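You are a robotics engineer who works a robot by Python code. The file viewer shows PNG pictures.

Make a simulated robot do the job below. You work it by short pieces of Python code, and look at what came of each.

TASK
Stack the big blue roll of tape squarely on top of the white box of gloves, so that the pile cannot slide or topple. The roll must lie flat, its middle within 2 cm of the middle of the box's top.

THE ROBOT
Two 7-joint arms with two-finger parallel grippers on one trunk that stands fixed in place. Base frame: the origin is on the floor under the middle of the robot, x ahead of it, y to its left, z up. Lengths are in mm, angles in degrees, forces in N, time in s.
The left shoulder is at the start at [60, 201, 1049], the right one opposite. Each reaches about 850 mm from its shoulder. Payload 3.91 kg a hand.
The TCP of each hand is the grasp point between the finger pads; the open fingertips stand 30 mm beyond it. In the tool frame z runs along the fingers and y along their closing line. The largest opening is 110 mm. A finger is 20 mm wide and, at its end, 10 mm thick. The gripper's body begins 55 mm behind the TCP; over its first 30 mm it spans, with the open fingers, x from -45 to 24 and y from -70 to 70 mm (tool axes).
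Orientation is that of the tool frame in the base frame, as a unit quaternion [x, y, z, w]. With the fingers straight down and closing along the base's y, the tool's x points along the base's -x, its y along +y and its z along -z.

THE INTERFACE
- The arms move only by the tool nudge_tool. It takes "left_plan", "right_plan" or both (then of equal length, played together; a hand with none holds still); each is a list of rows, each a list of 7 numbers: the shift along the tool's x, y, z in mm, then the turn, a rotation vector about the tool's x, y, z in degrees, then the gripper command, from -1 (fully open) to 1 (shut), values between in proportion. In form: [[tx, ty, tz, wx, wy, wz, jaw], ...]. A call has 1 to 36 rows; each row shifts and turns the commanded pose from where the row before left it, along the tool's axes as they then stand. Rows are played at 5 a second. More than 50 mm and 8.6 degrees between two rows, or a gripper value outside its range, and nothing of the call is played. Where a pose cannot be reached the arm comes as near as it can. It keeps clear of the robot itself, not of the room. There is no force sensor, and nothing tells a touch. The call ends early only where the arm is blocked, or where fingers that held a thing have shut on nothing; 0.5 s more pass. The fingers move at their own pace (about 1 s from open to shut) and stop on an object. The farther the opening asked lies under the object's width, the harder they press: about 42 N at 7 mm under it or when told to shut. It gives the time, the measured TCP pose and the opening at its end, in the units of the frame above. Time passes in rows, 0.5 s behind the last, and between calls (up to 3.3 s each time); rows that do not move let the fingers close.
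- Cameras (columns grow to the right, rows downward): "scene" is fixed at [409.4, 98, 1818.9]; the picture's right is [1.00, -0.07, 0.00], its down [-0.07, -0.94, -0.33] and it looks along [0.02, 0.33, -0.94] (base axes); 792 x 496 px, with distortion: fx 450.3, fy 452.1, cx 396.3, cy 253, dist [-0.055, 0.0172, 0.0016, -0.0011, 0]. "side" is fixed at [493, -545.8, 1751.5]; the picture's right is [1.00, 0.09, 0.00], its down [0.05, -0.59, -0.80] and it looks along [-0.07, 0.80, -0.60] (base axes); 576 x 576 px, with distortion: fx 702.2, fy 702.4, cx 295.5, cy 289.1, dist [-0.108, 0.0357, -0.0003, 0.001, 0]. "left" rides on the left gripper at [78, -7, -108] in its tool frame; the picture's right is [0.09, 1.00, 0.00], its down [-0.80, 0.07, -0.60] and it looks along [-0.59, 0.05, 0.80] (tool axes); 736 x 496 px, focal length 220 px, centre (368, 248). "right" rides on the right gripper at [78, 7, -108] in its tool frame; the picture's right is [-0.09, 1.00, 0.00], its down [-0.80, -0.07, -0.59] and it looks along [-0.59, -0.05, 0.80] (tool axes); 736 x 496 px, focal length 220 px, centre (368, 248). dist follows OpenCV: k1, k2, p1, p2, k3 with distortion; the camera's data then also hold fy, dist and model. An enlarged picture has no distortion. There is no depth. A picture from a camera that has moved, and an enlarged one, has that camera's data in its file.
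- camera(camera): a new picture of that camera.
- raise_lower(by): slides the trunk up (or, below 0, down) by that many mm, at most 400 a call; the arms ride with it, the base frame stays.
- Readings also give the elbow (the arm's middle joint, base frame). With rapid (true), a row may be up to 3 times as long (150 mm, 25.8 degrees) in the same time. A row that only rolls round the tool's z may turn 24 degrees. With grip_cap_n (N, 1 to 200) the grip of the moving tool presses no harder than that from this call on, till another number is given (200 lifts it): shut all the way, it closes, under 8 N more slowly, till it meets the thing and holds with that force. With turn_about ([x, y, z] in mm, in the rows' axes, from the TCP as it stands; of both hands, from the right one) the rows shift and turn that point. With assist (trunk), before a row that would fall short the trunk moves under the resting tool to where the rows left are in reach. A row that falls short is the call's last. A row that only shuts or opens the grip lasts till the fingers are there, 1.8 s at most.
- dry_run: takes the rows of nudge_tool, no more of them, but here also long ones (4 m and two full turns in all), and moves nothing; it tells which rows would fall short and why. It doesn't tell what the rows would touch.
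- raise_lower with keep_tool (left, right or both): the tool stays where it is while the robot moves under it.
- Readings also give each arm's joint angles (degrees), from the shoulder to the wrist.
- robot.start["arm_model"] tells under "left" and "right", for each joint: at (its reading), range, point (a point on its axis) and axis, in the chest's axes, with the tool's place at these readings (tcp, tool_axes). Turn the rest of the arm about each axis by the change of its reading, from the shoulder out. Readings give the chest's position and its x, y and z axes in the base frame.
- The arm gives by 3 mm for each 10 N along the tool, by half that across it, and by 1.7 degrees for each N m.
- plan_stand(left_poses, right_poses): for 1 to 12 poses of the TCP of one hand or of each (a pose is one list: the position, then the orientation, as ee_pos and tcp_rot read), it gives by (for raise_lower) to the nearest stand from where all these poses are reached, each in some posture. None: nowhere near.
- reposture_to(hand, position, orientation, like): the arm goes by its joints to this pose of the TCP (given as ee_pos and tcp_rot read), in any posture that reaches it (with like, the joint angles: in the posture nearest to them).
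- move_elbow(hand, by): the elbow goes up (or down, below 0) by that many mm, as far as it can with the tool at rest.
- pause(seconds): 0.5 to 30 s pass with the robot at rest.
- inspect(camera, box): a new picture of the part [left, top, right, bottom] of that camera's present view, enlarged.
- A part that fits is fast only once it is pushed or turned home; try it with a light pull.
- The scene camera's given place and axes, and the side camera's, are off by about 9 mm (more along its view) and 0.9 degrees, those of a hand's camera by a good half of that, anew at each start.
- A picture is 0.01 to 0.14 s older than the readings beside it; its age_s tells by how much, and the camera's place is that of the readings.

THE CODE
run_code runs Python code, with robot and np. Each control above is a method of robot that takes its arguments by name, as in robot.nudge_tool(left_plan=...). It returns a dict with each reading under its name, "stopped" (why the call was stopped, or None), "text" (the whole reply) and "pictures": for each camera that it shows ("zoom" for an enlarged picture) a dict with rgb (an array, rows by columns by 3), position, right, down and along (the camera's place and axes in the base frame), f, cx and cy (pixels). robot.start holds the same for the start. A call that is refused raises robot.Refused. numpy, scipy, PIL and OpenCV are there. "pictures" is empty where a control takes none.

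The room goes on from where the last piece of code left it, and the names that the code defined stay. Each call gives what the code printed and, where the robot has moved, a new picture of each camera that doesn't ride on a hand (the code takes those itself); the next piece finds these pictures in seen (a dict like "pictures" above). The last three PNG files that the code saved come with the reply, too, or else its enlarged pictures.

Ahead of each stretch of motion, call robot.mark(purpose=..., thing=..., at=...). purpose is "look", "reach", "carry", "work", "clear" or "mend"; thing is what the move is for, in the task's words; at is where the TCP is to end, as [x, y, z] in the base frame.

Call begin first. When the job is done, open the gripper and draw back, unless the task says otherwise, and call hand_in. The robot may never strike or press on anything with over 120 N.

Request:
begin()

```text
The code runs in /workdir/runs/start0.
time_s: 0.0
left_ee_pos: [292.7, 440.8, 1187.8]
left_tcp_rot: [0.0, 1.0, -0.001, -0.001]
left_width: 110.2
left_joint angles: [26.2, -8.5, 1.3, 85.2, -18.0, 94.3, -27.6]
left_elbow: [11.0, 294.4, 1369.8]
right_ee_pos: [375.9, 38.2, 1193.8]
right_tcp_rot: [0.0, 1.0, -0.001, -0.001]
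right_width: 110.5
right_joint angles: [-56.4, 28.5, -13.8, 71.5, -7.9, 94.6, 43.7]
right_elbow: [150.5, -178.7, 1375.1]
trunk travel left (down, up): [-493.0, 97.0]
chest position: [1.8, 1.7, 1048.3]
chest axes: [[1.0, 0.0004, -0.001], [-0.0004, 1.0, -0.001], [0.001, 0.001, 1.0]]
at 0 s; pictures: scene, side
```

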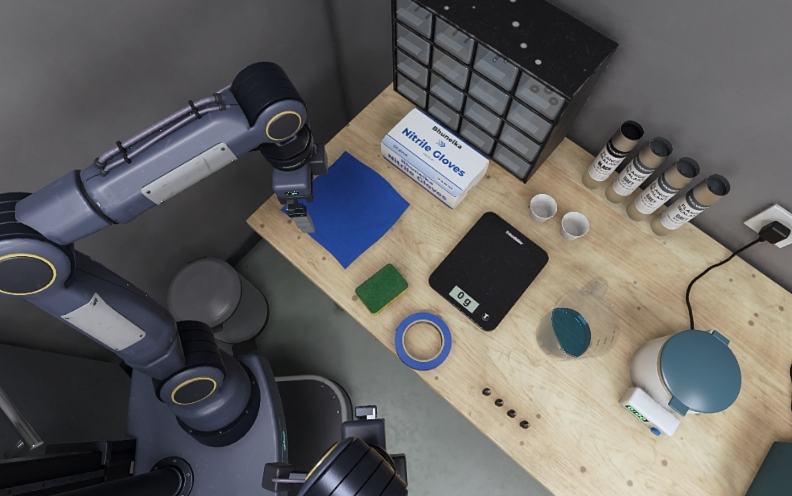

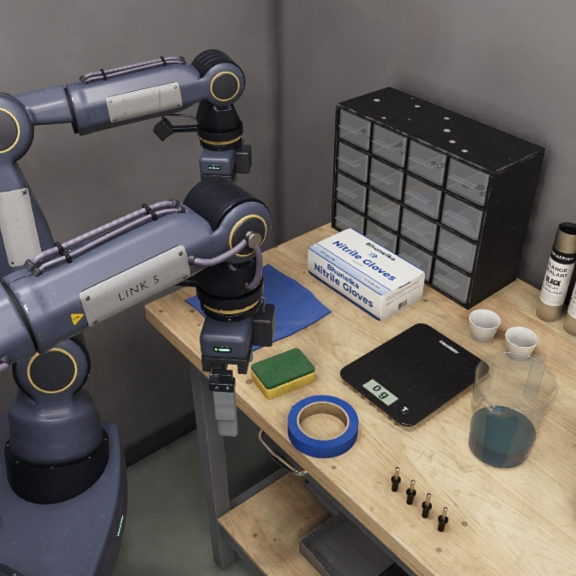

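```python
from PIL import Image
import cv2, json
print(robot.start.keys())
print(robot.start["arm_model"])
for k,p in robot.start["pictures"].items():
    print(k,{a:b for a,b in p.items() if a!='rgb'})
Z={}
def zoom(name,cam,box):
    r=robot.inspect(camera=cam,box=box)
    p=r["pictures"]["zoom"]; Z[name]=p
    Image.fromarray(p["rgb"]).save(name+".png")
    print(name,p["rgb"].shape,{a:b for a,b in p.items() if a!='rgb'})
zoom("sc_roll","scene",[373,291,473,391])
zoom("sd_roll","side",[273,376,373,476])
```

```text
dict_keys(['stopped', 'text', 'time_s', 'left_ee_pos', 'left_tcp_rot', 'left_width', 'left_joint angles', 'left_elbow', 'right_ee_pos', 'right_tcp_rot', 'right_width', 'right_joint angles', 'right_elbow', 'trunk travel left (down, up)', 'chest position', 'chest axes', 'pictures', 'arm_model'])
{'left': {'at': [26.2, -8.45, 1.32, 85.2, -17.99, 94.3, -27.63], 'range': [[-129.0, 129.0], [-84.0, 118.0], [-147.0, 147.0], [2.0, 152.0], [-164.0, 164.0], [-115.0, 115.0], [-172.0, 172.0]], 'point': [[59.1, 145.3, -150.8], [58.9, 200.4, 0.5], [45.4, 228.5, 97.0], [14.0, 294.1, 322.1], [102.2, 340.3, 329.7], [289.6, 438.4, 346.0], [289.6, 438.5, 276.0]], 'axis': [[-0.001, 0.342, 0.9397], [-0.4411, 0.8432, -0.3073], [0.1329, -0.2773, -0.9516], [-0.4205, 0.8536, -0.3075], [-0.8833, -0.4626, -0.0764], [-0.464, 0.8858, 0.0004], [-0.001, -0.001, 1.0]], 'slides': [False, False, False, False, False, False, False], 'tcp': [289.8, 438.6, 141.0], 'tool_axes': [[-1.0, -0.0003, -0.001], [-0.0003, 1.0, 0.001], [0.001, 0.001, -1.0]]}, 'right': {'at': [-56.37, 28.53, -13.78, 71.53, -7.91, 94.57, 43.72], 'range': [[-129.0, 129.0], [-84.0, 118.0], [-147.0, 147.0], [2.0, 152.0], [-164.0, 164.0], [-115.0, 115.0], [-172.0, 172.0]], 'point': [[59.1, -147.1, -151.0], [58.9, -202.4, 0.1],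 [85.6, -195.2, 97.6], [147.9, -178.3, 325.3], [219.8, -109.5, 333.3], [372.6, 36.7, 350.5], [372.7, 36.8, 280.5]], 'axis': [[0.001, 0.3438, -0.939], [-0.8329, 0.52, 0.1895], [0.2634, 0.0713, 0.9621], [-0.6929, 0.7078, 0.1373], [0.72, 0.6892, 0.081], [-0.6915, 0.7224, 0.0002], [0.0009, 0.0011, -1.0]], 'slides': [False, False, False, False, False, False, False], 'tcp': [372.8, 36.9, 145.5], 'tool_axes': [[-1.0, -0.0005, -0.0009], [-0.0005, 1.0, 0.0011], [0.0009, 0.0011, -1.0]]}}
scene {'position': array([ 409.4,   98. , 1818.9]), 'right': array([ 0.9975, -0.0704,  0.    ]), 'down': array([-0.0664, -0.9405, -0.3332]), 'along': array([ 0.0235,  0.3324, -0.9429]), 'f': 450.3, 'cx': 396.3, 'cy': 253.0, 'fy': 452.1, 'dist': array([-0.055 ,  0.0172,  0.0016, -0.0011,  0.    ]), 'model': 'radial', 'age_s': 0.072}
right {'position': array([ 297.1,   46. , 1299.8]), 'right': array([ 8.600e-02,  9.963e-01, -8.000e-04]), 'down': array([ 0.8023, -0.0688,  0.5931]), 'along': array([ 0.5907, -0.0516, -0.8052]), 'f': 220.0, 'cx': 368.0, 'cy': 248.0, 'age_s': 0.079}
left {'position': array([ 214. ,  434.5, 1295.4]), 'right': array([-0.0879,  0.9962, -0.0017]), 'down': array([0.8021, 0.0717, 0.5929]), 'along': array([ 0.5907,  0.0508, -0.8053]), 'f': 220.0, 'cx': 368.0, 'cy': 248.0, 'age_s': 0.068}
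side {'position': array([ 493. , -545.8, 1751.5]), 'right': array([0.9963, 0.0861, 0.    ]), 'down': array([ 0.0513, -0.5937, -0.8031]), 'along': array([-0.0691,  0.8001, -0.5959]), 'f': 702.2, 'cx': 295.5, 'cy': 289.1, 'fy': 702.4, 'dist': array([-0.108 ,  0.0357, -0.0003,  0.001 ,  0.    ]), 'model': 'radial', 'age_s': 0.073}
sc_roll (498, 792, 3) {'position': array([ 409.4,   98. , 1818.9]), 'right': array([ 0.9975, -0.0704,  0.    ]), 'down': array([-0.0664, -0.9405, -0.3332]), 'along': array([ 0.0235,  0.3324, -0.9429]), 'f': 2235.9, 'cx': 262.1, 'cy': -188.1, 'age_s': 0.072}
sd_roll (576, 576, 3) {'position': array([ 493. , -545.8, 1751.5]), 'right': array([0.9963, 0.0861, 0.    ]), 'down': array([ 0.0513, -0.5937, -0.8031]), 'along': array([-0.0691,  0.8001, -0.5959]), 'f': 3983.4, 'cx': 131.0, 'cy': -493.8, 'age_s': 0.073}
at 0 s; pictures: sc_roll.png, sd_roll.png
```

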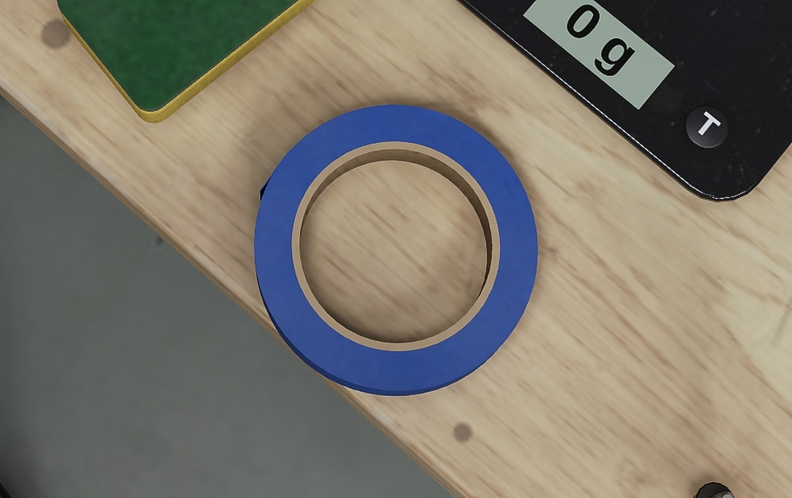

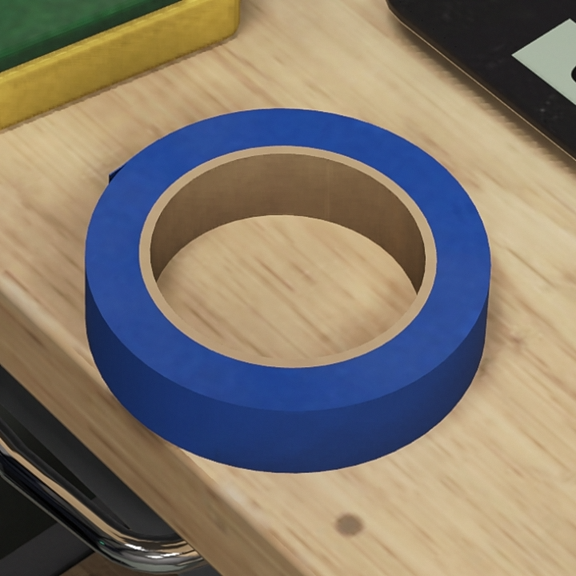

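```python
zoom("sc_box","scene",[370,95,500,220])
zoom("sd_box","side",[295,205,435,345])
r=robot.camera(camera="left"); L0=r["pictures"]["left"]; Image.fromarray(L0["rgb"]).save("left0.png")
r=robot.camera(camera="right"); R0=r["pictures"]["right"]
```

```text
sc_box (498, 792, 3) {'position': array([ 409.4,   98. , 1818.9]), 'right': array([ 0.9975, -0.0704,  0.    ]), 'down': array([-0.0664, -0.9405, -0.3332]), 'along': array([ 0.0235,  0.3324, -0.9429]), 'f': 1776.1, 'cx': 241.3, 'cy': 628.0, 'age_s': 0.072}
sd_box (576, 576, 3) {'position': array([ 493. , -545.8, 1751.5]), 'right': array([0.9963, 0.0861, 0.    ]), 'down': array([ 0.0513, -0.5937, -0.8031]), 'along': array([-0.0691,  0.8001, -0.5959]), 'f': 2874.5, 'cx': 2.0, 'cy': 345.9, 'age_s': 0.073}
at 0 s; pictures: sc_box.png, sd_box.png, left0.png
```

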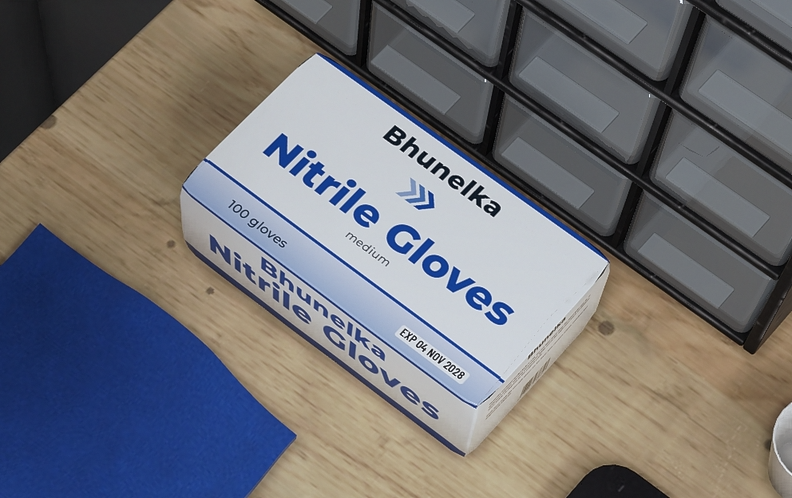

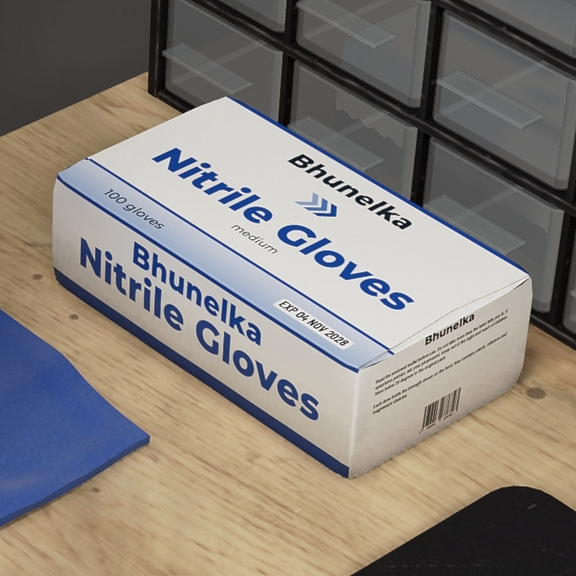

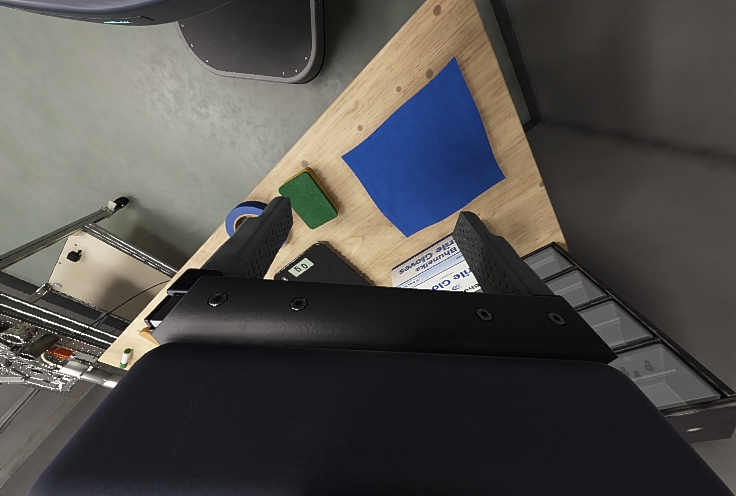

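```python
Image.fromarray(R0["rgb"]).save("right0.png")
def ray(p,u,v):
    if 'dist' in p:
        K=np.array([[p['f'],0,p['cx']],[0,p['fy'],p['cy']],[0,0,1.]])
        x,y=cv2.undistortPoints(np.array([[[u,v]]],float),K,p['dist'])[0,0]
    else:
        x,y=(u-p['cx'])/p['f'],(v-p['cy'])/p['f']
    d=p['along']+x*p['right']+y*p['down']
    return np.array(p['position'],float),d/np.linalg.norm(d)
def tri(*rs):
    A=np.zeros((3,3));b=np.zeros(3)
    for o,d in rs:
        M=np.eye(3)-np.outer(d,d);A+=M;b+=M@o
    X=np.linalg.solve(A,b)
    return X,[round(float(np.linalg.norm(np.cross(X-o,d))),1) for o,d in rs]
def onz(p,u,v,z):
    o,d=ray(p,u,v);return o+d*(z-o[2])/d[2]
def proj(p,X):
    q=np.array(X,float)-p['position'];x=q@p['right']/(q@p['along']);y=q@p['down']/(q@p['along'])
    if 'dist' in p:
        k1,k2,p1,p2,k3=p['dist'];r2=x*x+y*y;s=1+k1*r2+k2*r2*r2
        x,y=x*s+2*p1*x*y+p2*(r2+2*x*x),y*s+p1*(r2+2*y*y)+2*p2*x*y
    return np.stack([p['cx']+p['f']*x,p['cy']+p.get('fy',p['f'])*y],-1)
np.set_printoptions(precision=1,suppress=True)
pairs={'back-left':((318,54),(227,97)),'back-right':((609,262),(531,277)),'front-right':((476,407),(358,369)),'front-left':((182,186),(56,176)),'bottom front-right':((465,457),(349,479)),'bottom fl':((185,250),(56,281)),'knot':((605,327),(537,393)),'knot2':((210,291),(66,330)),'cloth':((296,436),(149,437)),'logo':((436,201),(338,211))}
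P={}
for k,(a,b) in pairs.items():
    X,e=tri(ray(Z['sc_box'],*a),ray(Z['sd_box'],*b));P[k]=X;print(k,X,e)
print('knot roll',tri(ray(Z['sc_roll'],462,432),ray(Z['sd_roll'],349,524)))
print('roll top ctr',tri(ray(Z['sc_roll'],396,246),ray(Z['sd_roll'],288,255)))
```

```text
back-left [500.1 752.9 955.1] [0.4, 0.4]
back-right [650.3 604.9 952.5] [0.6, 0.6]
front-right [565.7 519.5 955.5] [0.4, 0.4]
front-left [415.8 669.1 955.3] [0.4, 0.4]
bottom front-right [566.9 520.1 890. ] [1.1, 1.1]
bottom fl [416.1 666.4 892.3] [0.3, 0.3]
knot [660.1 600.  886.3] [0.7, 0.7]
knot2 [426.2 645.8 876.9] [3.1, 3.1]
cloth [471.1 538.1 894.5] [0.9, 0.9]
logo [557.6 648.7 956. ] [0.6, 0.6]
knot roll (array([492.7, 156.4, 890.5]), [1.3, 1.3])
roll top ctr (array([471.4, 228.3, 916.1]), [1.0, 1.0])
at 0 s; pictures: right0.png
```

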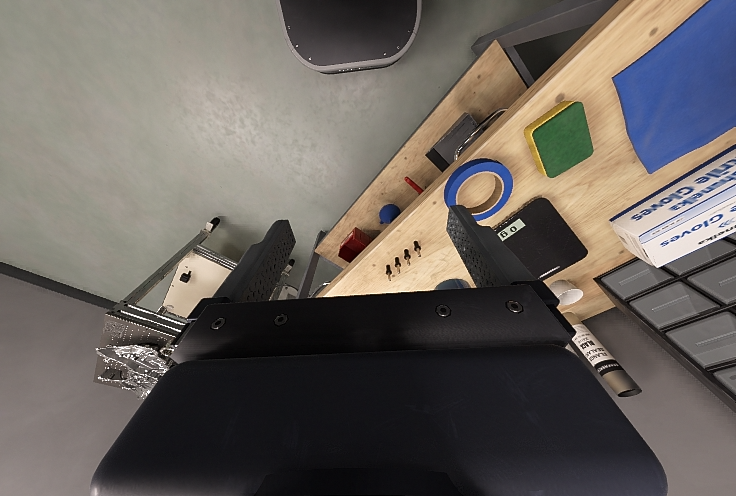

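```python
zoom("r_roll","right",[430,90,620,230])
zoom("r_box","right",[580,120,736,290])
zoom("l_box","left",[330,150,530,300])
```

```text
r_roll (496, 736, 3) {'position': array([ 297.1,   46. , 1299.8]), 'right': array([ 0.1,  1. , -0. ]), 'down': array([ 0.8, -0.1,  0.6]), 'along': array([ 0.6, -0.1, -0.8]), 'f': 779.6, 'cx': -188.2, 'cy': 559.8, 'age_s': 0.079}
r_box (496, 736, 3) {'position': array([ 297.1,   46. , 1299.8]), 'right': array([ 0.1,  1. , -0. ]), 'down': array([ 0.8, -0.1,  0.6]), 'along': array([ 0.6, -0.1, -0.8]), 'f': 642.0, 'cx': -337.7, 'cy': 373.5, 'age_s': 0.079}
l_box (496, 736, 3) {'position': array([ 214. ,  434.5, 1295.4]), 'right': array([-0.1,  1. , -0. ]), 'down': array([0.8, 0.1, 0.6]), 'along': array([ 0.6,  0.1, -0.8]), 'f': 727.6, 'cx': 163.0, 'cy': 324.1, 'age_s': 0.068}
at 0 s; pictures: r_roll.png, r_box.png, l_box.png
```

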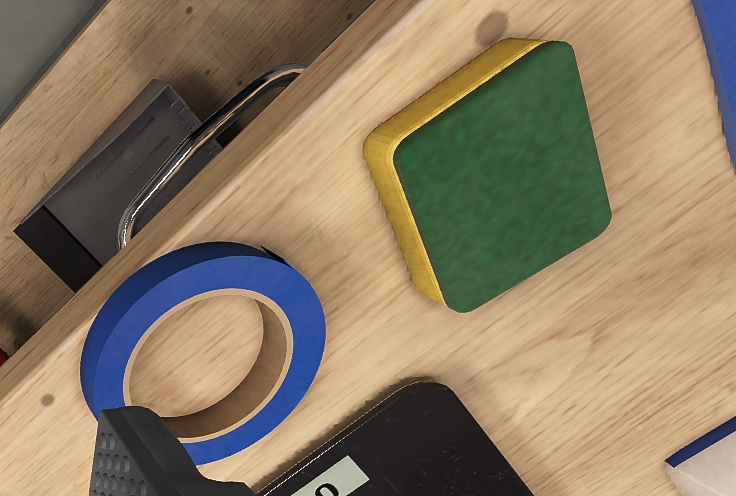

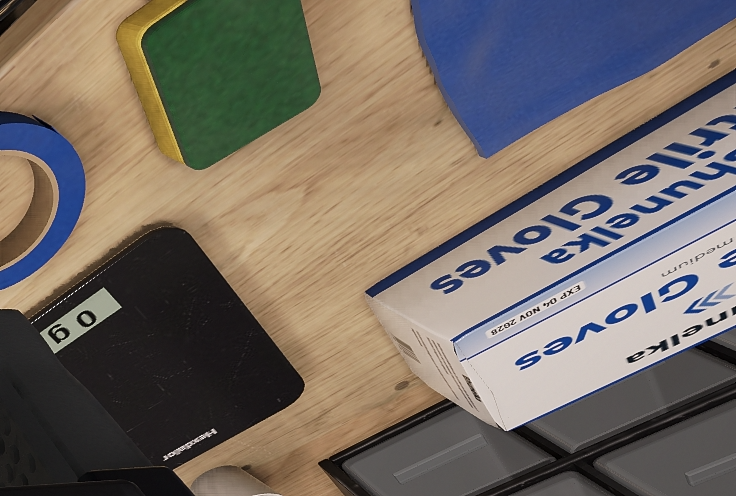

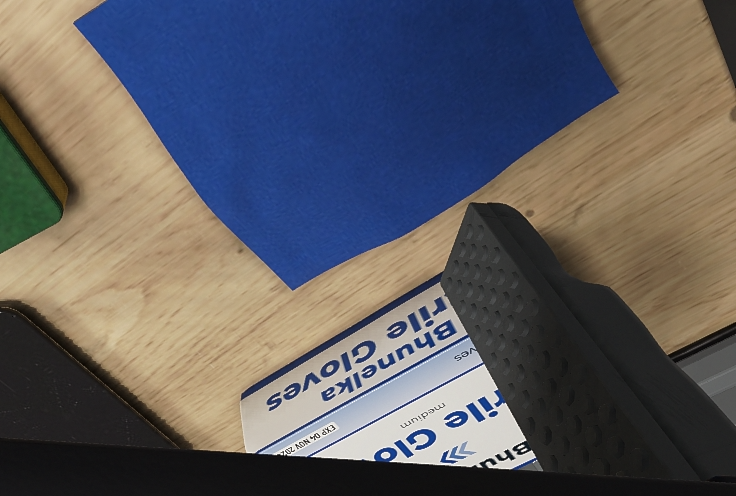

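```python
zoom("sc_mid","scene",[270,130,570,340])
zoom("sd_mid","side",[220,250,460,490])
zoom("l_mid","left",[215,20,530,290])
```

```text
sc_mid (498, 792, 3) {'position': array([ 409.4,   98. , 1818.9]), 'right': array([ 1. , -0.1,  0. ]), 'down': array([-0.1, -0.9, -0.3]), 'along': array([ 0. ,  0.3, -0.9]), 'f': 1059.2, 'cx': 338.4, 'cy': 292.4, 'age_s': 0.072}
sd_mid (576, 576, 3) {'position': array([ 493. , -545.8, 1751.5]), 'right': array([1. , 0.1, 0. ]), 'down': array([ 0.1, -0.6, -0.8]), 'along': array([-0.1,  0.8, -0.6]), 'f': 1663.8, 'cx': 180.9, 'cy': 93.0, 'age_s': 0.073}
l_mid (496, 736, 3) {'position': array([ 214. ,  434.5, 1295.4]), 'right': array([-0.1,  1. , -0. ]), 'down': array([0.8, 0.1, 0.6]), 'along': array([ 0.6,  0.1, -0.8]), 'f': 404.2, 'cx': 359.7, 'cy': 418.8, 'age_s': 0.068}
at 0 s; pictures: sc_mid.png, sd_mid.png, l_mid.png
```

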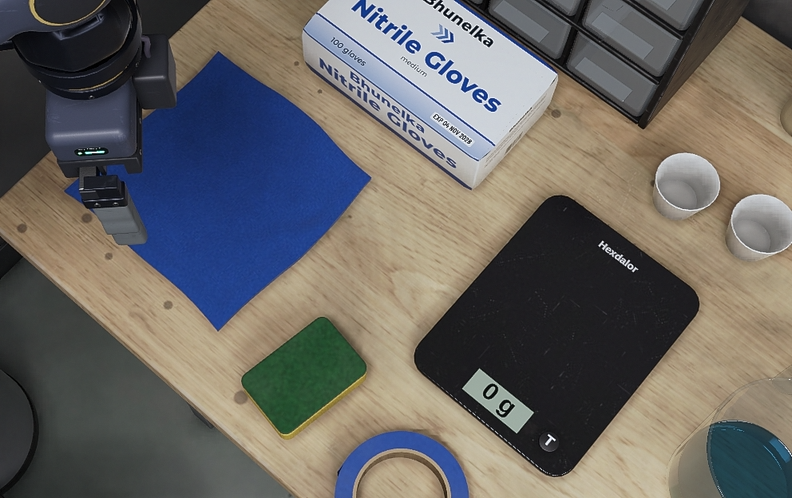

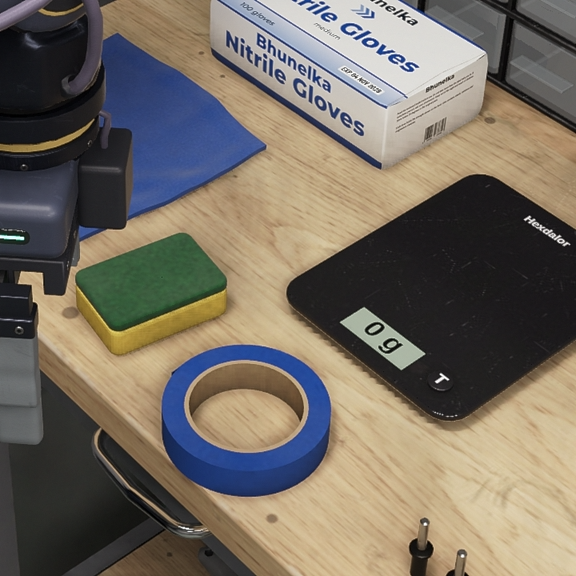

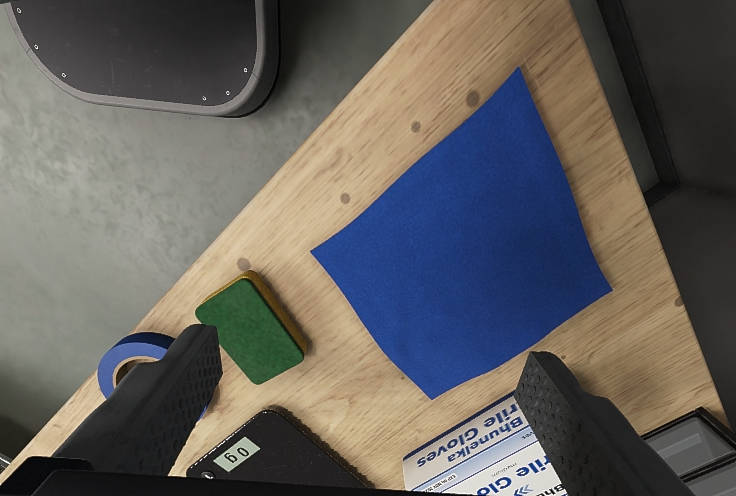

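```python
from scipy.optimize import least_squares
from scipy.spatial.transform import Rotation as Rot
obs={
'bl':[('sc_box',318,54),('sd_box',227,97)],
'br':[('sc_box',609,262),('sd_box',531,277),('r_box',506,431)],
'fr':[('sc_box',476,407),('sd_box',358,369),('r_box',453,342)],
'fl':[('sc_box',182,186),('sd_box',56,176)],
'bfr':[('sc_box',465,457),('sd_box',349,479),('r_box',365,292),('l_box',241,394)],
'knot':[('sc_box',605,327),('sd_box',537,393),('r_box',402,385)],
'cloth1':[('sc_box',296,436),('sd_box',149,435),('r_box',486,157),('l_box',293,290)],
'cloth2':[('sc_box',40,224),('l_box',619,93),('sd_mid',117,34)],
'cloth3':[('sc_mid',219,331),('l_box',74,21)],
'cloth4':[('sc_mid',64,191),('l_mid',519,67)],
'knotroll':[('sc_roll',462,432),('sd_roll',349,524),('r_roll',47,401)],
'knotsp':[('sc_roll',55,34),('sd_mid',70,312),('r_roll',492,27),('l_mid',243,263)],
'k3':[('sc_mid',168,305),('l_mid',345,199)],
'k4':[('sc_mid',108,256),('l_mid',416,127)],
'k5':[('sc_box',171,244),('l_box',530,213),('sd_box',38,303)],
'disp1':[('sc_mid',478,368),('sd_mid',363,307),('r_box',122,309),('l_mid',255,448)],
'disp2':[('sc_mid',463,389),('sd_mid',340,322),('r_box',104,288),('l_mid',245,437)],
'disp3':[('sc_mid',534,411),('sd_mid',425,353),('l_mid',225,472)],
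'cabcorner':[('sc_box',752,353),('r_box',319,462)],
}
camof=lambda n:{'sc':0,'sd':1,'r':2,'l':3}[n.split('_')[0]]
def adj(p,c):
    q=dict(p);R=Rot.from_rotvec(np.radians(c[3:])).as_matrix()
    q['position']=p['position']+c[:3]
    for k in('right','down','along'):q[k]=R@p[k]
    return q
names=list(obs)
X0=np.array([tri(*[ray(Z[n],u,v) for n,u,v in obs[k]])[0] for k in names])
sig=np.array([[6,6,6,.55,.55,.55]]*2+[[3.3,3.3,3.3,.3,.3,.3]]*2)
tablepts=['knot','knotroll','knotsp','k3','k4','k5']
def res(x):
    C=x[:24].reshape(4,6);X=x[25:].reshape(-1,3);r=list((C/sig).ravel())
    for k,Xk in zip(names,X):
        for n,u,v in obs[k]:
            r+=list((proj(adj(Z[n],C[camof(n)]),Xk)-[u,v])/1.2)
        if k in tablepts:r.append((Xk[2]-x[24])/0.3)
    return np.array(r)
s=least_squares(res,np.r_[np.zeros(24),890,X0.ravel()],loss='soft_l1')
C=s.x[:24].reshape(4,6);X=dict(zip(names,s.x[25:].reshape(-1,3)));zt=s.x[24]
np.set_printoptions(precision=2)
print(C,zt,s.cost)
cov=np.linalg.inv(s.jac.T@s.jac);sd=np.sqrt(np.diag(cov))
for i,k in enumerate(names):
    print(k,X[k],sd[25+3*i:28+3*i],[np.round(proj(adj(Z[n],C[camof(n)]),X[k])-[u,v],1).tolist() for n,u,v in obs[k]])
A={n:adj(Z[n],C[camof(n)]) for n in Z}
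print('box ctr',np.mean([X[k] for k in('bl','br','fr','fl')],0))
```

```text
[[-0.03 -1.34  3.7   0.33  0.13  0.22]
 [ 1.2   1.95 -1.95  0.43 -0.23  0.38]
 [-2.99 -0.61  0.99  0.27  0.03 -0.37]
 [ 2.27  0.44 -1.46  0.02 -0.1   0.17]] 899.0149502545828 30.838103033164785
bl [495.4  752.87 967.67] [4.25 5.78 4.63] [[-0.1, 0.0], [0.1, -0.0]]
br [645.14 605.48 965.52] [4.33 4.54 4.12] [[0.0, -0.0], [-0.1, -0.5], [-0.4, -0.2]]
fr [562.03 521.16 966.15] [3.9  3.91 4.03] [[0.8, 0.2], [-0.2, 0.9], [1.2, -0.0]]
fl [412.04 670.22 966.2 ] [3.91 5.   4.57] [[0.1, -0.0], [-0.1, 0.0]]
bfr [562.95 522.65 901.16] [3.99 3.97 4.3 ] [[-0.8, -0.4], [0.0, -0.1], [-0.7, 0.3], [0.1, 0.3]]
knot [655.27 601.57 899.03] [4.46 4.63 4.12] [[0.3, -0.1], [-0.1, 0.5], [0.4, -0.0]]
cloth1 [467.67 540.76 905.21] [3.78 3.96 4.29] [[-0.5, -0.9], [0.1, 1.3], [0.5, 0.5], [-0.5, 0.1]]
cloth2 [325.82 690.05 905.81] [3.95 5.08 4.9 ] [[-0.3, -0.1], [-0.1, -0.1], [0.6, -0.0]]
cloth3 [317.34 397.63 899.78] [3.46 3.14 4.81] [[-0.4, 0.4], [0.2, 0.2]]
cloth4 [174.58 547.16 903.93] [3.96 4.58 8.3 ] [[0.3, -0.2], [-0.1, -0.2]]
knotroll [491.3  160.32 899.01] [3.42 2.66 4.1 ] [[0.3, 0.3], [-0.0, -0.1], [0.3, -0.3]]
knotsp [334.78 334.58 899.08] [3.32 2.93 4.11] [[-0.2, -0.6], [0.1, 1.2], [-0.3, -0.2], [0.3, 0.3]]
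k3 [271.86 426.61 899.02] [3.54 3.29 4.12] [[0.6, -0.1], [-0.0, -0.5]]
k4 [216.34 479.12 899.02] [3.67 3.51 4.12] [[0.7, -0.1], [0.0, -0.4]]
k5 [403.34 674.68 898.93] [3.97 4.75 4.12] [[0.0, 0.7], [-0.3, 0.3], [-0.2, -23.1]]
disp1 [546.99 339.48 921.17] [3.7  3.35 4.32] [[0.6, 2.0], [-0.3, -0.9], [-0.3, -0.5], [2.0, 0.7]]
disp2 [531.49 324.65 918.13] [3.63 3.14 4.18] [[-0.5, -0.7], [0.5, 0.1], [-0.0, 0.2], [-0.7, -0.7]]
disp3 [590.66 297.81 920.35] [3.79 3.54 4.42] [[-0.2, 2.2], [0.2, -0.5], [1.2, -0.1]]
cabcorner [738.31 578.88 898.87] [4.96 4.89 4.86] [[-0.4, -0.3], [-0.4, 0.4]]
box ctr [528.65 637.43 966.39]
at 0 s; pictures: none, as the robot has not moved
```

```python
obs['k5']=[('sc_box',171,244),('sd_box',38,303)]
s=least_squares(res,s.x,loss='soft_l1')
C=s.x[:24].reshape(4,6);X=dict(zip(names,s.x[25:].reshape(-1,3)));zt=s.x[24]
A={n:adj(Z[n],C[camof(n)]) for n in Z}
print(C,zt,s.cost)
boxc=np.mean([X[k] for k in('bl','br','fr','fl')],0);print('box',boxc,[X[k] for k in('bl','br','fr','fl')])
def bluemask(rgb):
    r=rgb.astype(int);return ((r[...,2]-r[...,0])>18).astype(np.uint8)
def contours(n,pt):
    m=bluemask(Z[n]['rgb']);cs,h=cv2.findContours(m,cv2.RETR_CCOMP,cv2.CHAIN_APPROX_NONE)
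    cs=[c for c in cs if cv2.pointPolygonTest(c,pt,False)>0];cs.sort(key=cv2.contourArea)
    return [c[:,0].astype(float) for c in cs]
cs={n:contours(n,pt) for n,pt in(('sc_roll',(396,246)),('sd_roll',(288,255)))}
def f(x):
    r=[]
    for n in cs:
        for u,v in cs[n][0][::6]:
            r.append(np.linalg.norm(onz(A[n],u,v,x[2])[:2]-x[:2])-x[3])
    return r
q=least_squares(f,[470,230,925,42]);print('core outer',q.x,np.std(q.fun));rc=q.x
for n,pts in(('sc_roll',[(254,246),(538,246),(396,104),(300,246),(492,246)]),('sd_roll',[(86,255),(491,258),(288,108),(288,410),(150,255),(426,258)]),('r_roll',[(326,330),(286,345),(130,390),(230,254)])):
    print(n,[round(float(np.linalg.norm(onz(A[n],*p,rc[2])[:2]-rc[:2])),1) for p in pts])
for z in (890,893,896,899,902): print(z,np.linalg.norm(onz(A['sd_roll'],290,472,z)[:2]-rc[:2]),np.linalg.norm(onz(A['sd_roll'],285,215,z)[:2]-rc[:2]))
SC=adj(robot.start['pictures']['scene'],C[0]);SD=adj(robot.start['pictures']['side'],C[1])
print('cab top front right',tri(ray(SC,570,99),ray(SD,493,175)),'back right',tri(ray(SC,619,44),ray(SD,545,148)))
print('cab bottom',X['cabcorner'],onz(SC,393,90,zt), 'top left',onz(SD,336,105,1190))
```

```text
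[[ 0.04 -0.98  3.92  0.29  0.12  0.2 ]
 [ 0.85  1.98 -1.72  0.41 -0.25  0.37]
 [-2.93 -0.66  0.95  0.24  0.03 -0.38]
 [ 2.37  0.37 -1.55  0.01 -0.09  0.2 ]] 898.8508947225899 30.638398441605723
box [528.94 637.36 966.  ] [array([495.71, 752.83, 967.21]), array([645.44, 605.34, 965.21]), array([562.3 , 521.03, 965.85]), array([412.3 , 670.22, 965.71])]
core outer [469.77 232.4  924.28  41.79] 0.14837691870598935
sc_roll [56.6, 56.8, 56.8, 38.2, 38.4]
sd_roll [56.2, 56.9, 56.9, 56.8, 38.3, 38.8]
r_roll [56.7, 38.0, 38.1, 57.5]
890 48.92745055136007 47.25846342981537
893 51.46079112160083 44.38450726746823
896 53.99470355391087 41.51064112046715
899 56.52911094734101 38.63688507522329
902 59.06394958625177 35.76326567341595
cab top front right (array([ 738.77,  580.51, 1195.83]), [0.2, 0.2]) back right (array([ 849.98,  689.85, 1203.83]), [0.5, 0.5])
cab bottom [738.63 578.66 898.59] [450.38 863.91 898.85] top left [ 450.36  887.66 1190.  ]
at 0 s; pictures: none, as the robot has not moved
```

```python
from scipy.spatial.transform import Slerp
DOWN=Rot.from_quat([0,1,0,0])
def ori(yaw):return Rot.from_euler('z',yaw,degrees=True)*DOWN
jaw=lambda w:float(np.clip(1-2*w/110,-1,1))
def rows(p,R,way):
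    out=[];p=np.array(p,float)
    for q,Q,j in way:
        out.append([*map(float,R.inv().apply(np.array(q)-p)),*map(float,(R.inv()*Q).as_rotvec(degrees=True)),float(j)]);p=np.array(q,float);R=Q
    return out
def bez(ctrl,n):
    from math import comb
    ctrl=np.array(ctrl,float);m=len(ctrl)-1;t=np.linspace(0,1,400)[:,None]
    c=sum(comb(m,i)*t**i*(1-t)**(m-i)*ctrl[i] for i in range(m+1))
    L=np.r_[0,np.cumsum(np.linalg.norm(np.diff(c,axis=0),axis=1))]
    u=np.arange(1,n+1)/n;e=u*u*(3-2*u)
    return np.stack([np.interp(e*L[-1],L,c[:,k]) for k in range(3)],1),e
st=robot.start
p0=np.array(st['left_ee_pos']);Rs=Rot.from_quat(st['left_tcp_rot'])
G=ori(-60);ty=G.apply([0,1,0]);print(ty)
grasp=np.r_[rc[:2],zt+35]-46.9*ty;pre=grasp+[0,0,62]
place=np.r_[boxc[:2],boxc[2]+35]-46.9*ty
print(grasp,pre,place)
pts,e=bez([p0,p0+[70,-110,-50],pre+[0,0,70],pre],13)
sl=Slerp([0,1],Rot.concatenate([Rs,G]))
way=[(q,sl(min(1,k*1.08)),jaw(110-54*min(1,k*1.2))) for q,k in zip(pts,e)]
plan=rows(p0,Rs,way);print(np.array(plan))
full=rows(p0,Rs,way+[(grasp,G,0),(grasp+[0,0,110],G,1),((grasp+place)/2+[0,0,90],G,1),(place+[0,0,50],G,1),(place,G,1),(place+[0,0,60],G,0),(place+[-110,-110,130],G,0)])
print(robot.dry_run(left_plan=full)['text'])
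```

```text
[0.87 0.5  0.  ]
[429.15 208.95 933.85] [429.15 208.95 995.85] [ 488.32  613.91 1001.  ]
[[ -2.9   -4.55   2.08  -0.    -0.     1.09  -0.98]
 [ -8.24 -12.51   5.9   -0.01  -0.     3.04  -0.92]
 [-13.36 -18.36   9.29  -0.01  -0.     4.63  -0.84]
 [-18.45 -21.78  12.33  -0.02  -0.     5.87  -0.73]
 [-23.22 -22.67  15.07  -0.02  -0.     6.75  -0.61]
 [-27.1  -21.18  17.51  -0.02  -0.01   7.29  -0.48]
 [-29.36 -17.73  19.65  -0.02  -0.01   7.46  -0.34]
 [-29.29 -13.06  21.45  -0.02  -0.01   7.29  -0.21]
 [-26.35  -8.1   22.78  -0.02  -0.     6.75  -0.09]
 [-20.31  -3.81  23.17  -0.02  -0.     5.87  -0.02]
 [-11.8   -1.04  21.4   -0.01  -0.     3.96  -0.02]
 [ -3.83  -0.08  15.59   0.     0.     0.    -0.02]
 [ -0.31  -0.01   5.77   0.     0.     0.    -0.02]]
every row is in reach
at 0 s; pictures: scene, side
```

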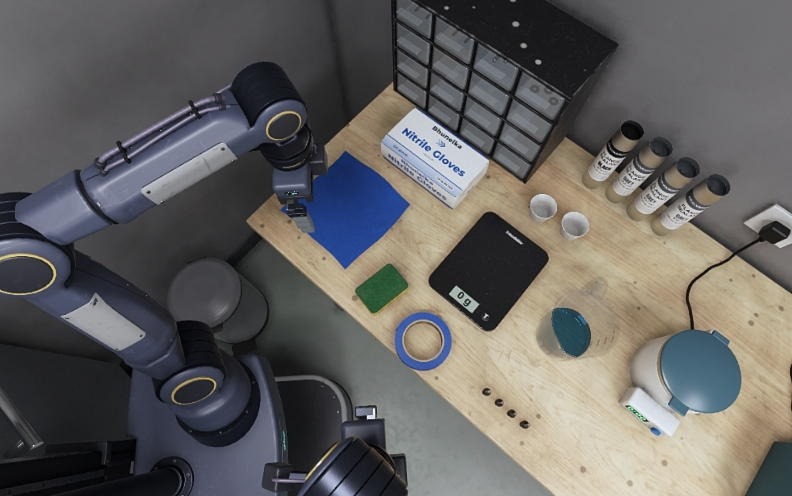

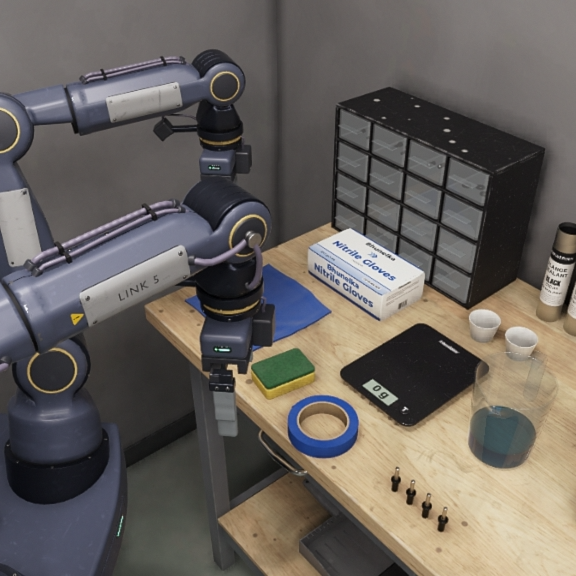

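```python
robot.mark(purpose="reach",thing="big blue roll of tape",at=[float(v) for v in pre])
r=robot.nudge_tool(left_plan=plan);print(r['text']);last=r
L1=robot.camera(camera="left")["pictures"]["left"];Z['l_1']=L1
Image.fromarray(L1["rgb"]).save("left1.png")
zoom("l_roll","left",[250,100,520,290])
```

```text
time_s: 3.8
left_ee_pos: [428.5, 206.8, 997.8]
left_tcp_rot: [0.498, 0.867, 0.0, -0.001]
left_width: 56.0
left_joint angles: [7.1, 19.8, 18.0, 104.7, -29.3, 63.4, -34.6]
left_elbow: [174.1, 322.8, 1344.1]
right_ee_pos: [375.9, 38.0, 1193.7]
right_tcp_rot: [0.0, 1.0, -0.001, -0.001]
right_width: 110.5
right_joint angles: [-56.4, 28.5, -13.8, 71.5, -7.9, 94.6, 43.8]
right_elbow: [150.5, -178.7, 1375.1]
left joints allow a turn about the tool's z of: [170.0, -220.0]
trunk travel left (down, up): [-493.0, 97.0]
chest position: [2.3, 1.4, 1048.3]
chest axes: [[1.0, 0.0, -0.0015], [0.0, 1.0, -0.0007], [0.0015, 0.0007, 1.0]]
l_roll (496, 736, 3) {'position': array([ 383.5,  269.9, 1105.3]), 'right': array([0.82, 0.58, 0.  ]), 'down': array([ 0.46, -0.66,  0.59]), 'along': array([ 0.34, -0.48, -0.81]), 'f': 574.4, 'cx': 323.6, 'cy': 386.4, 'age_s': 0.071}
at 4 s; pictures: scene, side, left1.png, l_roll.png
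```

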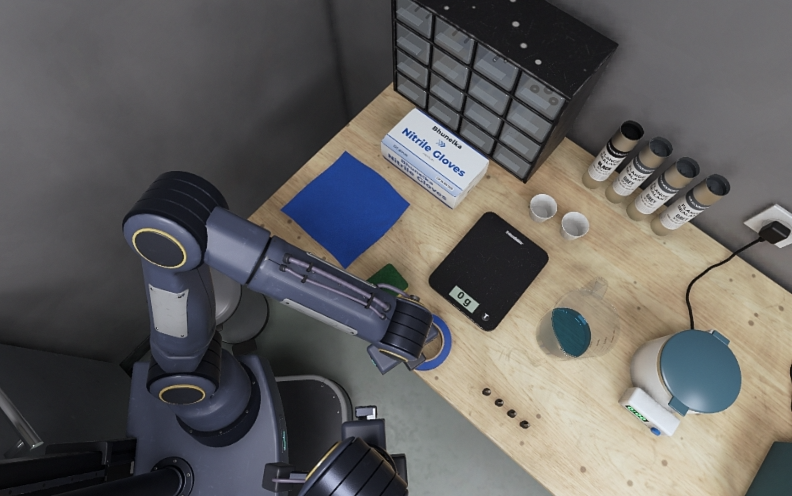

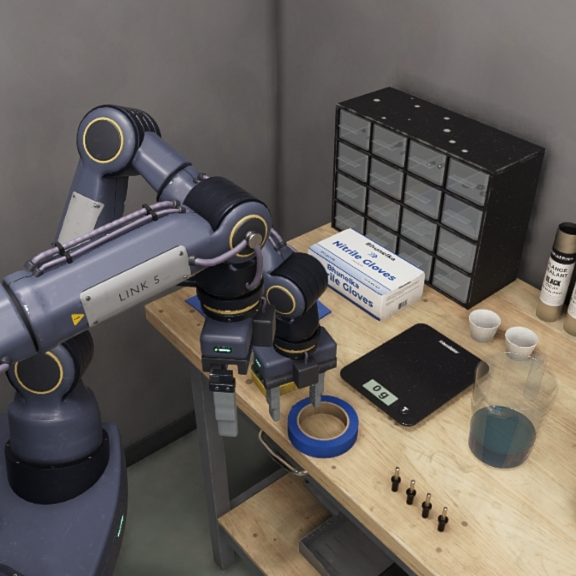

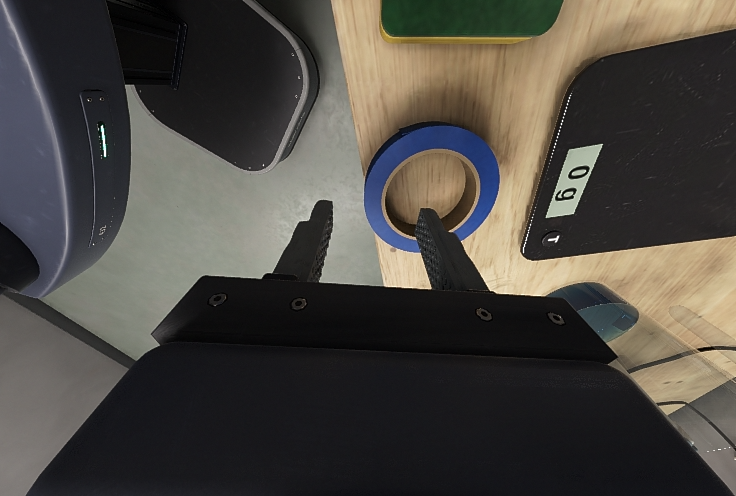

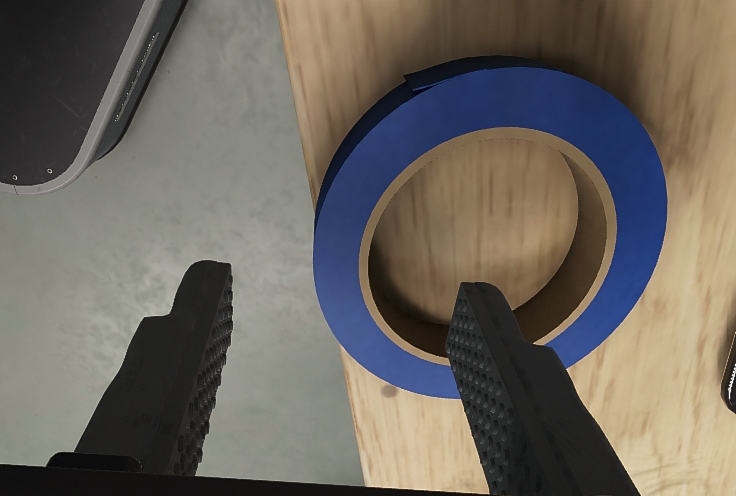

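```python
def ladj(p,R):
    D=R*Rs.inv()
    return adj(p,np.r_[D.apply(C[3,:3]),D.apply(C[3,3:])])
p1=np.array(last['left_ee_pos']);R1=Rot.from_quat(last['left_tcp_rot'])
from scipy.ndimage import map_coordinates
def core_edge(p,c,z,r0=41.8,span=6):
    im=p['rgb'].astype(float);d=(im[...,2]-im[...,0])/(im.sum(2)+20);out=[]
    for a in np.radians(np.arange(0,360,4)):
        rr=np.linspace(r0-span,r0+span,80)
        uv=proj(p,np.stack([c[0]+rr*np.cos(a),c[1]+rr*np.sin(a),z+0*rr],1))
        v=map_coordinates(d,[uv[:,1],uv[:,0]],order=1)
        if v[:5].mean()<-0.07 and v[-5:].mean()>0.12:
            i=np.argmax(v>(v[:5].mean()+v[-5:].mean())/2);out.append(uv[i])
    return np.array(out)
for nm,p in(('raw',Z['l_roll']),('adj',ladj(Z['l_roll'],R1))):
    E=core_edge(p,rc,rc[2],span=8)
    q=least_squares(lambda x:[np.linalg.norm(onz(p,u,v,x[2])[:2]-x[:2])-41.7 for u,v in E],rc[:3],loss='soft_l1',f_scale=.3)
    print(nm,len(E),q.x,np.std(q.fun),'tool',R1.inv().apply(q.x-p1))
    print(' tips',proj(p,p1+R1.apply([[10,-28,30],[10,28,30]])))
    print(' knot',onz(p,389,390,zt))
zoom("sd_fing","side",[255,350,375,470])
pp=adj(Z['sd_fing'],C[1])
im=pp['rgb'].copy()
for y in(-38,-28,28,38):
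    for x in(-10,10):
        u=proj(pp,p1+R1.apply([x,y,30]));cv2.circle(im,tuple(int(round(k)) for k in u),2,(255,0,0),-1)
Image.fromarray(im).save('sd_fing.png')
```

```text
raw 77 [472.68 236.33 928.85] 0.0763782825418945 tool [ 3.13 53.11 68.91]
 tips [[219.28 274.74]
 [431.78 291.67]]
 knot [496.72 161.6  898.85]
adj 78 [474.44 234.55 927.41] 0.07832047895615833 tool [ 0.7  53.74 70.34]
 tips [[215.83 267.44]
 [432.19 285.51]]
 knot [498.09 160.55 898.85]
sd_fing (576, 576, 3) {'position': array([ 493. , -545.8, 1751.5]), 'right': array([1.  , 0.09, 0.  ]), 'down': array([ 0.05, -0.59, -0.8 ]), 'along': array([-0.07,  0.8 , -0.6 ]), 'f': 3329.8, 'cx': 194.8, 'cy': -288.9, 'age_s': 0.076}
at 4 s; pictures: sd_fing.png
```

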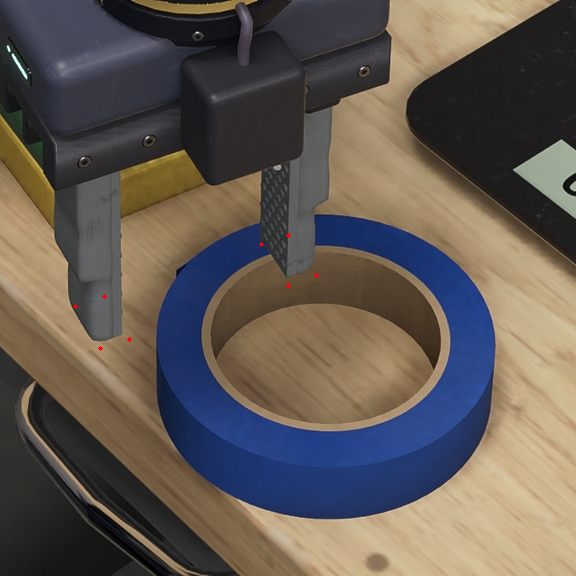

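```python
Z['l_0']=L0
pose={'l_box':(p0,Rs),'l_mid':(p0,Rs),'l_0':(p0,Rs),'l_roll':(p1,R1),'l_1':(p1,R1)}
pr=np.array(st['right_ee_pos']);Rr=Rot.from_quat(st['right_tcp_rot'])
obs2={k:list(v) for k,v in obs.items()}
obs2['knotroll'].append(('l_roll',389,390))
obs2['disp1'].append(('l_1',603,144));obs2['disp2'].append(('l_1',569,149));obs2['disp3'].append(('l_1',573,214))
def cam(n,C):
    c=C[camof(n)]
    if n in pose:
        D=pose[n][1]*Rs.inv();c=np.r_[D.apply(c[:3]),D.apply(c[3:])]
    return adj(Z[n],c)
edges={'sc_roll':core_edge(A['sc_roll'],rc,rc[2])[::6],'sd_roll':core_edge(A['sd_roll'],rc,rc[2])[::6],'r_roll':core_edge(A['r_roll'],rc,rc[2])[::6],'l_roll':E[::5]}
print({k:len(v) for k,v in edges.items()})
# fingertip corners: (picture, pose, sign x, sign y, half opening, u, v)
tips=[('l_roll',(p1,R1),1,-1,28,231,263),('l_roll',(p1,R1),1,1,28,461,282),('l_mid',(p0,Rs),1,-1,55.1,217,326),('l_mid',(p0,Rs),1,1,55.1,530,351),('l_box',(p0,Rs),1,1,55.1,471,203),
('sd_fing',(p1,R1),-1,-1,28,122,335),('sd_fing',(p1,R1),-1,1,28,288,277),('r_0',(pr,Rr),1,-1,55.2,288,220),('r_roll',(pr,Rr),1,1,55.2,101,410)]
Z['r_0']=R0
def res2(x):
    C=x[:24].reshape(4,6);zt=x[24];ro=x[25:29];tp=x[29:32];Xs=x[32:].reshape(-1,3);r=list((C/sig).ravel())
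    cams={n:cam(n,C) for n in Z}
    for k,Xk in zip(names,Xs):
        for n,u,v in obs2[k]: r+=list((proj(cams[n],Xk)-[u,v])/1.2)
        if k in tablepts:r.append((Xk[2]-zt)/0.3)
    for n,Ed in edges.items():
        r+=[(np.linalg.norm(onz(cams[n],u,v,ro[2])[:2]-ro[:2])-ro[3])/0.5 for u,v in Ed]
    for n,(p,R),sx,sy,h,u,v in tips:
        r+=list((proj(cams[n],p+R.apply([sx*tp[0],sy*(h+tp[1]),tp[2]]))-[u,v])/2)
    r+=list((tp-[8.5,0.5,30])/[2,1.5,0.7])
    return np.array(r)
s2=least_squares(res2,np.r_[s.x[:25],rc,8.5,.5,30,s.x[25:]])
C2=s2.x[:24].reshape(4,6);X2=dict(zip(names,s2.x[32:].reshape(-1,3)))
sd=np.sqrt(np.diag(np.linalg.inv(s2.jac.T@s2.jac)))
print(C2,s2.cost,np.abs(s2.fun).max());print(s2.x[24:32],sd[24:32])
boxc2=np.mean([X2[k] for k in('bl','br','fr','fl')],0);print(boxc2)
```

```text
{'sc_roll': 15, 'sd_roll': 15, 'r_roll': 13, 'l_roll': 16}
[[  0.91   5.97   1.46  -0.32   0.11   0.13]
 [ 11.27  -1.16 -14.15   0.88   0.42   0.38]
 [ -2.69  -0.9    2.01  -0.01  -0.1   -0.54]
 [  5.04  -5.24  -4.69   0.13  -0.3   -0.1 ]] 109.31165892434905 7.5327467612267665
[900.59 470.61 228.89 926.08  41.48  10.46   1.07  29.71] [1.32 0.36 0.43 1.23 0.14 0.7  0.31 0.67]
[529.39 625.99 972.17]
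at 4 s; pictures: none, as the robot has not moved
```

```python
def report(s2):
    C2=s2.x[:24].reshape(4,6);X2=dict(zip(names,s2.x[32:].reshape(-1,3)));tp=s2.x[29:32]
    print(C2,s2.cost);print(s2.x[24:32]);print('box',np.mean([X2[k] for k in('bl','br','fr','fl')],0))
    for k in names:
        for n,u,v in obs2[k]:
            e=proj(cam(n,C2),X2[k])-[u,v]
            if np.abs(e).max()>2:print(k,n,e)
    for n,(p,R),sx,sy,h,u,v in tips:print('tip',n,proj(cam(n,C2),p+R.apply([sx*tp[0],sy*(h+tp[1]),tp[2]]))-[u,v])
report(s2)
s3=least_squares(res2,s2.x,loss='cauchy',f_scale=2);report(s3)
```

```text
[[  0.91   5.97   1.46  -0.32   0.11   0.13]
 [ 11.27  -1.16 -14.15   0.88   0.42   0.38]
 [ -2.69  -0.9    2.01  -0.01  -0.1   -0.54]
 [  5.04  -5.24  -4.69   0.13  -0.3   -0.1 ]] 109.31165892434905
[900.59 470.61 228.89 926.08  41.48  10.46   1.07  29.71]
box [529.39 625.99 972.17]
knot sd_box [0.52 2.61]
cloth1 sd_box [0.07 3.21]
knotsp sd_mid [0.29 3.13]
k5 sc_box [0.33 6.81]
k5 sd_box [ 0.5  -9.04]
disp1 l_mid [3.   0.92]
disp3 sc_mid [-0.79  2.17]
disp3 l_mid [ 2.28 -0.11]
tip l_roll [ 1.25 -1.51]
tip l_roll [ 2.39 -2.39]
tip l_mid [-0.03  2.15]
tip l_mid [-0.5   1.67]
tip l_box [-2.35  2.06]
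tip sd_fing [-0.23  0.2 ]
tip sd_fing [-0.2   1.34]
tip r_0 [ 1.07 -0.37]
tip r_roll [ 1.77 -0.25]
[[ 2.52 -0.15 -0.71  0.06  0.19  0.05]
 [-1.66  7.6  -3.14  0.16 -0.34  0.2 ]
 [-1.73 -0.07  1.32 -0.11 -0.06 -0.59]
 [ 6.22 -5.2  -4.51  0.08 -0.13  0.05]] 31.823037315008683
[900.89 470.97 228.46 926.02  41.38   9.82   1.17  29.87]
box [530.81 630.29 965.79]
k5 sd_box [ -0.13 -26.07]
disp1 l_mid [3.31 0.75]
tip l_roll [ 0.59 -2.62]
tip l_roll [ 2.37 -2.76]
tip l_mid [-0.51  1.14]
tip l_mid [-0.6   1.62]
tip l_box [-2.52  1.98]
tip sd_fing [-0.1  -0.51]
tip sd_fing [-0.03  0.81]
tip r_0 [-0.05 -0.18]
tip r_roll [0.68 0.17]
at 4 s; pictures: none, as the robot has not moved
```

```python
obs2['k5']=[('sc_box',171,244),('l_box',530,213)]
s3=least_squares(res2,s3.x,loss='soft_l1',f_scale=1.5);report(s3)
C3=s3.x[:24].reshape(4,6);X3=dict(zip(names,s3.x[32:].reshape(-1,3)));zt3=s3.x[24];rc3=s3.x[25:29]
boxc3=np.mean([X3[k] for k in('bl','br','fr','fl')],0)
print([X3[k] for k in('bl','br','fr','fl','bfr','cabcorner')])
print('roll in tool',R1.inv().apply(rc3[:3]-p1))
```

```text
[[ 2.86 -0.59 -0.8   0.09  0.21  0.07]
 [-1.73  7.7  -3.23  0.16 -0.35  0.21]
 [-1.71 -0.11  1.31 -0.11 -0.07 -0.57]
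 [ 6.18 -5.26 -4.53  0.1  -0.14  0.05]] 23.32069636458734
[900.87 470.96 228.49 926.05  41.38   9.81   1.17  29.85]
box [530.67 630.48 965.72]
disp1 l_mid [3.   0.87]
tip l_roll [ 0.61 -2.45]
tip l_roll [ 2.38 -2.65]
tip l_mid [-0.51  1.27]
tip l_mid [-0.61  1.68]
tip l_box [-2.54  2.08]
tip sd_fing [-0.09 -0.51]
tip sd_fing [0.01 0.87]
tip r_0 [-0.08 -0.24]
tip r_roll [0.74 0.15]
[array([498.05, 745.41, 966.18]), array([646.12, 598.05, 965.5 ]), array([563.45, 514.69, 966.4 ]), array([415.04, 663.77, 964.8 ]), array([564.47, 515.99, 901.74]), array([738.35, 570.87, 899.79])]
roll in tool [-2.78 47.68 71.7 ]
at 4 s; pictures: none, as the robot has not moved
```

```python
grasp=np.r_[rc3[:2],zt3+35]-46.4*ty
robot.mark(purpose="reach",thing="big blue roll of tape",at=[float(v) for v in grasp])
pts,e=bez([p1,grasp+[0,0,35],grasp],6)
way=[(q,G,jaw(56)) for q in pts]+[(grasp,G,1)]
r=robot.nudge_tool(left_plan=rows(p1,R1,way));print(grasp);print(r['text']);last=r
zoom("l_grip","left",[280,110,570,310])
zoom("sd_grip","side",[255,360,375,480])
```

```text
[430.78 205.29 935.87]
time_s: 5.8
left_ee_pos: [433.4, 206.7, 955.7]
left_tcp_rot: [0.503, 0.864, 0.014, 0.014]
left_width: 0.0
left_joint angles: [7.1, 24.0, 15.8, 107.9, -34.0, 54.7, -31.9]
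left_elbow: [197.5, 323.8, 1333.4]
right_ee_pos: [373.5, 37.1, 1192.0]
right_tcp_rot: [0.0, 1.0, -0.001, -0.001]
right_width: 110.5
right_joint angles: [-56.4, 28.6, -13.8, 71.7, -7.9, 94.5, 43.7]
right_elbow: [149.7, -176.2, 1375.1]
left joints allow a turn about the tool's z of: [160.0, -260.0]
trunk travel left (down, up): [-493.0, 97.0]
chest position: [-0.4, -0.2, 1048.1]
chest axes: [[1.0, -0.0002, 0.0003], [0.0002, 1.0, 0.0003], [-0.0003, -0.0003, 1.0]]
l_grip (496, 736, 3) {'position': array([ 385.7,  270. , 1063.5]), 'right': array([0.82, 0.57, 0.04]), 'down': array([ 0.44, -0.67,  0.6 ]), 'along': array([ 0.37, -0.48, -0.8 ]), 'f': 545.7, 'cx': 226.6, 'cy': 342.2, 'age_s': 0.09}
sd_grip (576, 576, 3) {'position': array([ 493. , -545.8, 1751.5]), 'right': array([1.  , 0.09, 0.  ]), 'down': array([ 0.05, -0.59, -0.8 ]), 'along': array([-0.07,  0.8 , -0.6 ]), 'f': 3325.1, 'cx': 194.9, 'cy': -336.1, 'age_s': 0.095}
at 6 s; pictures: scene, side, l_grip.png, sd_grip.png
```

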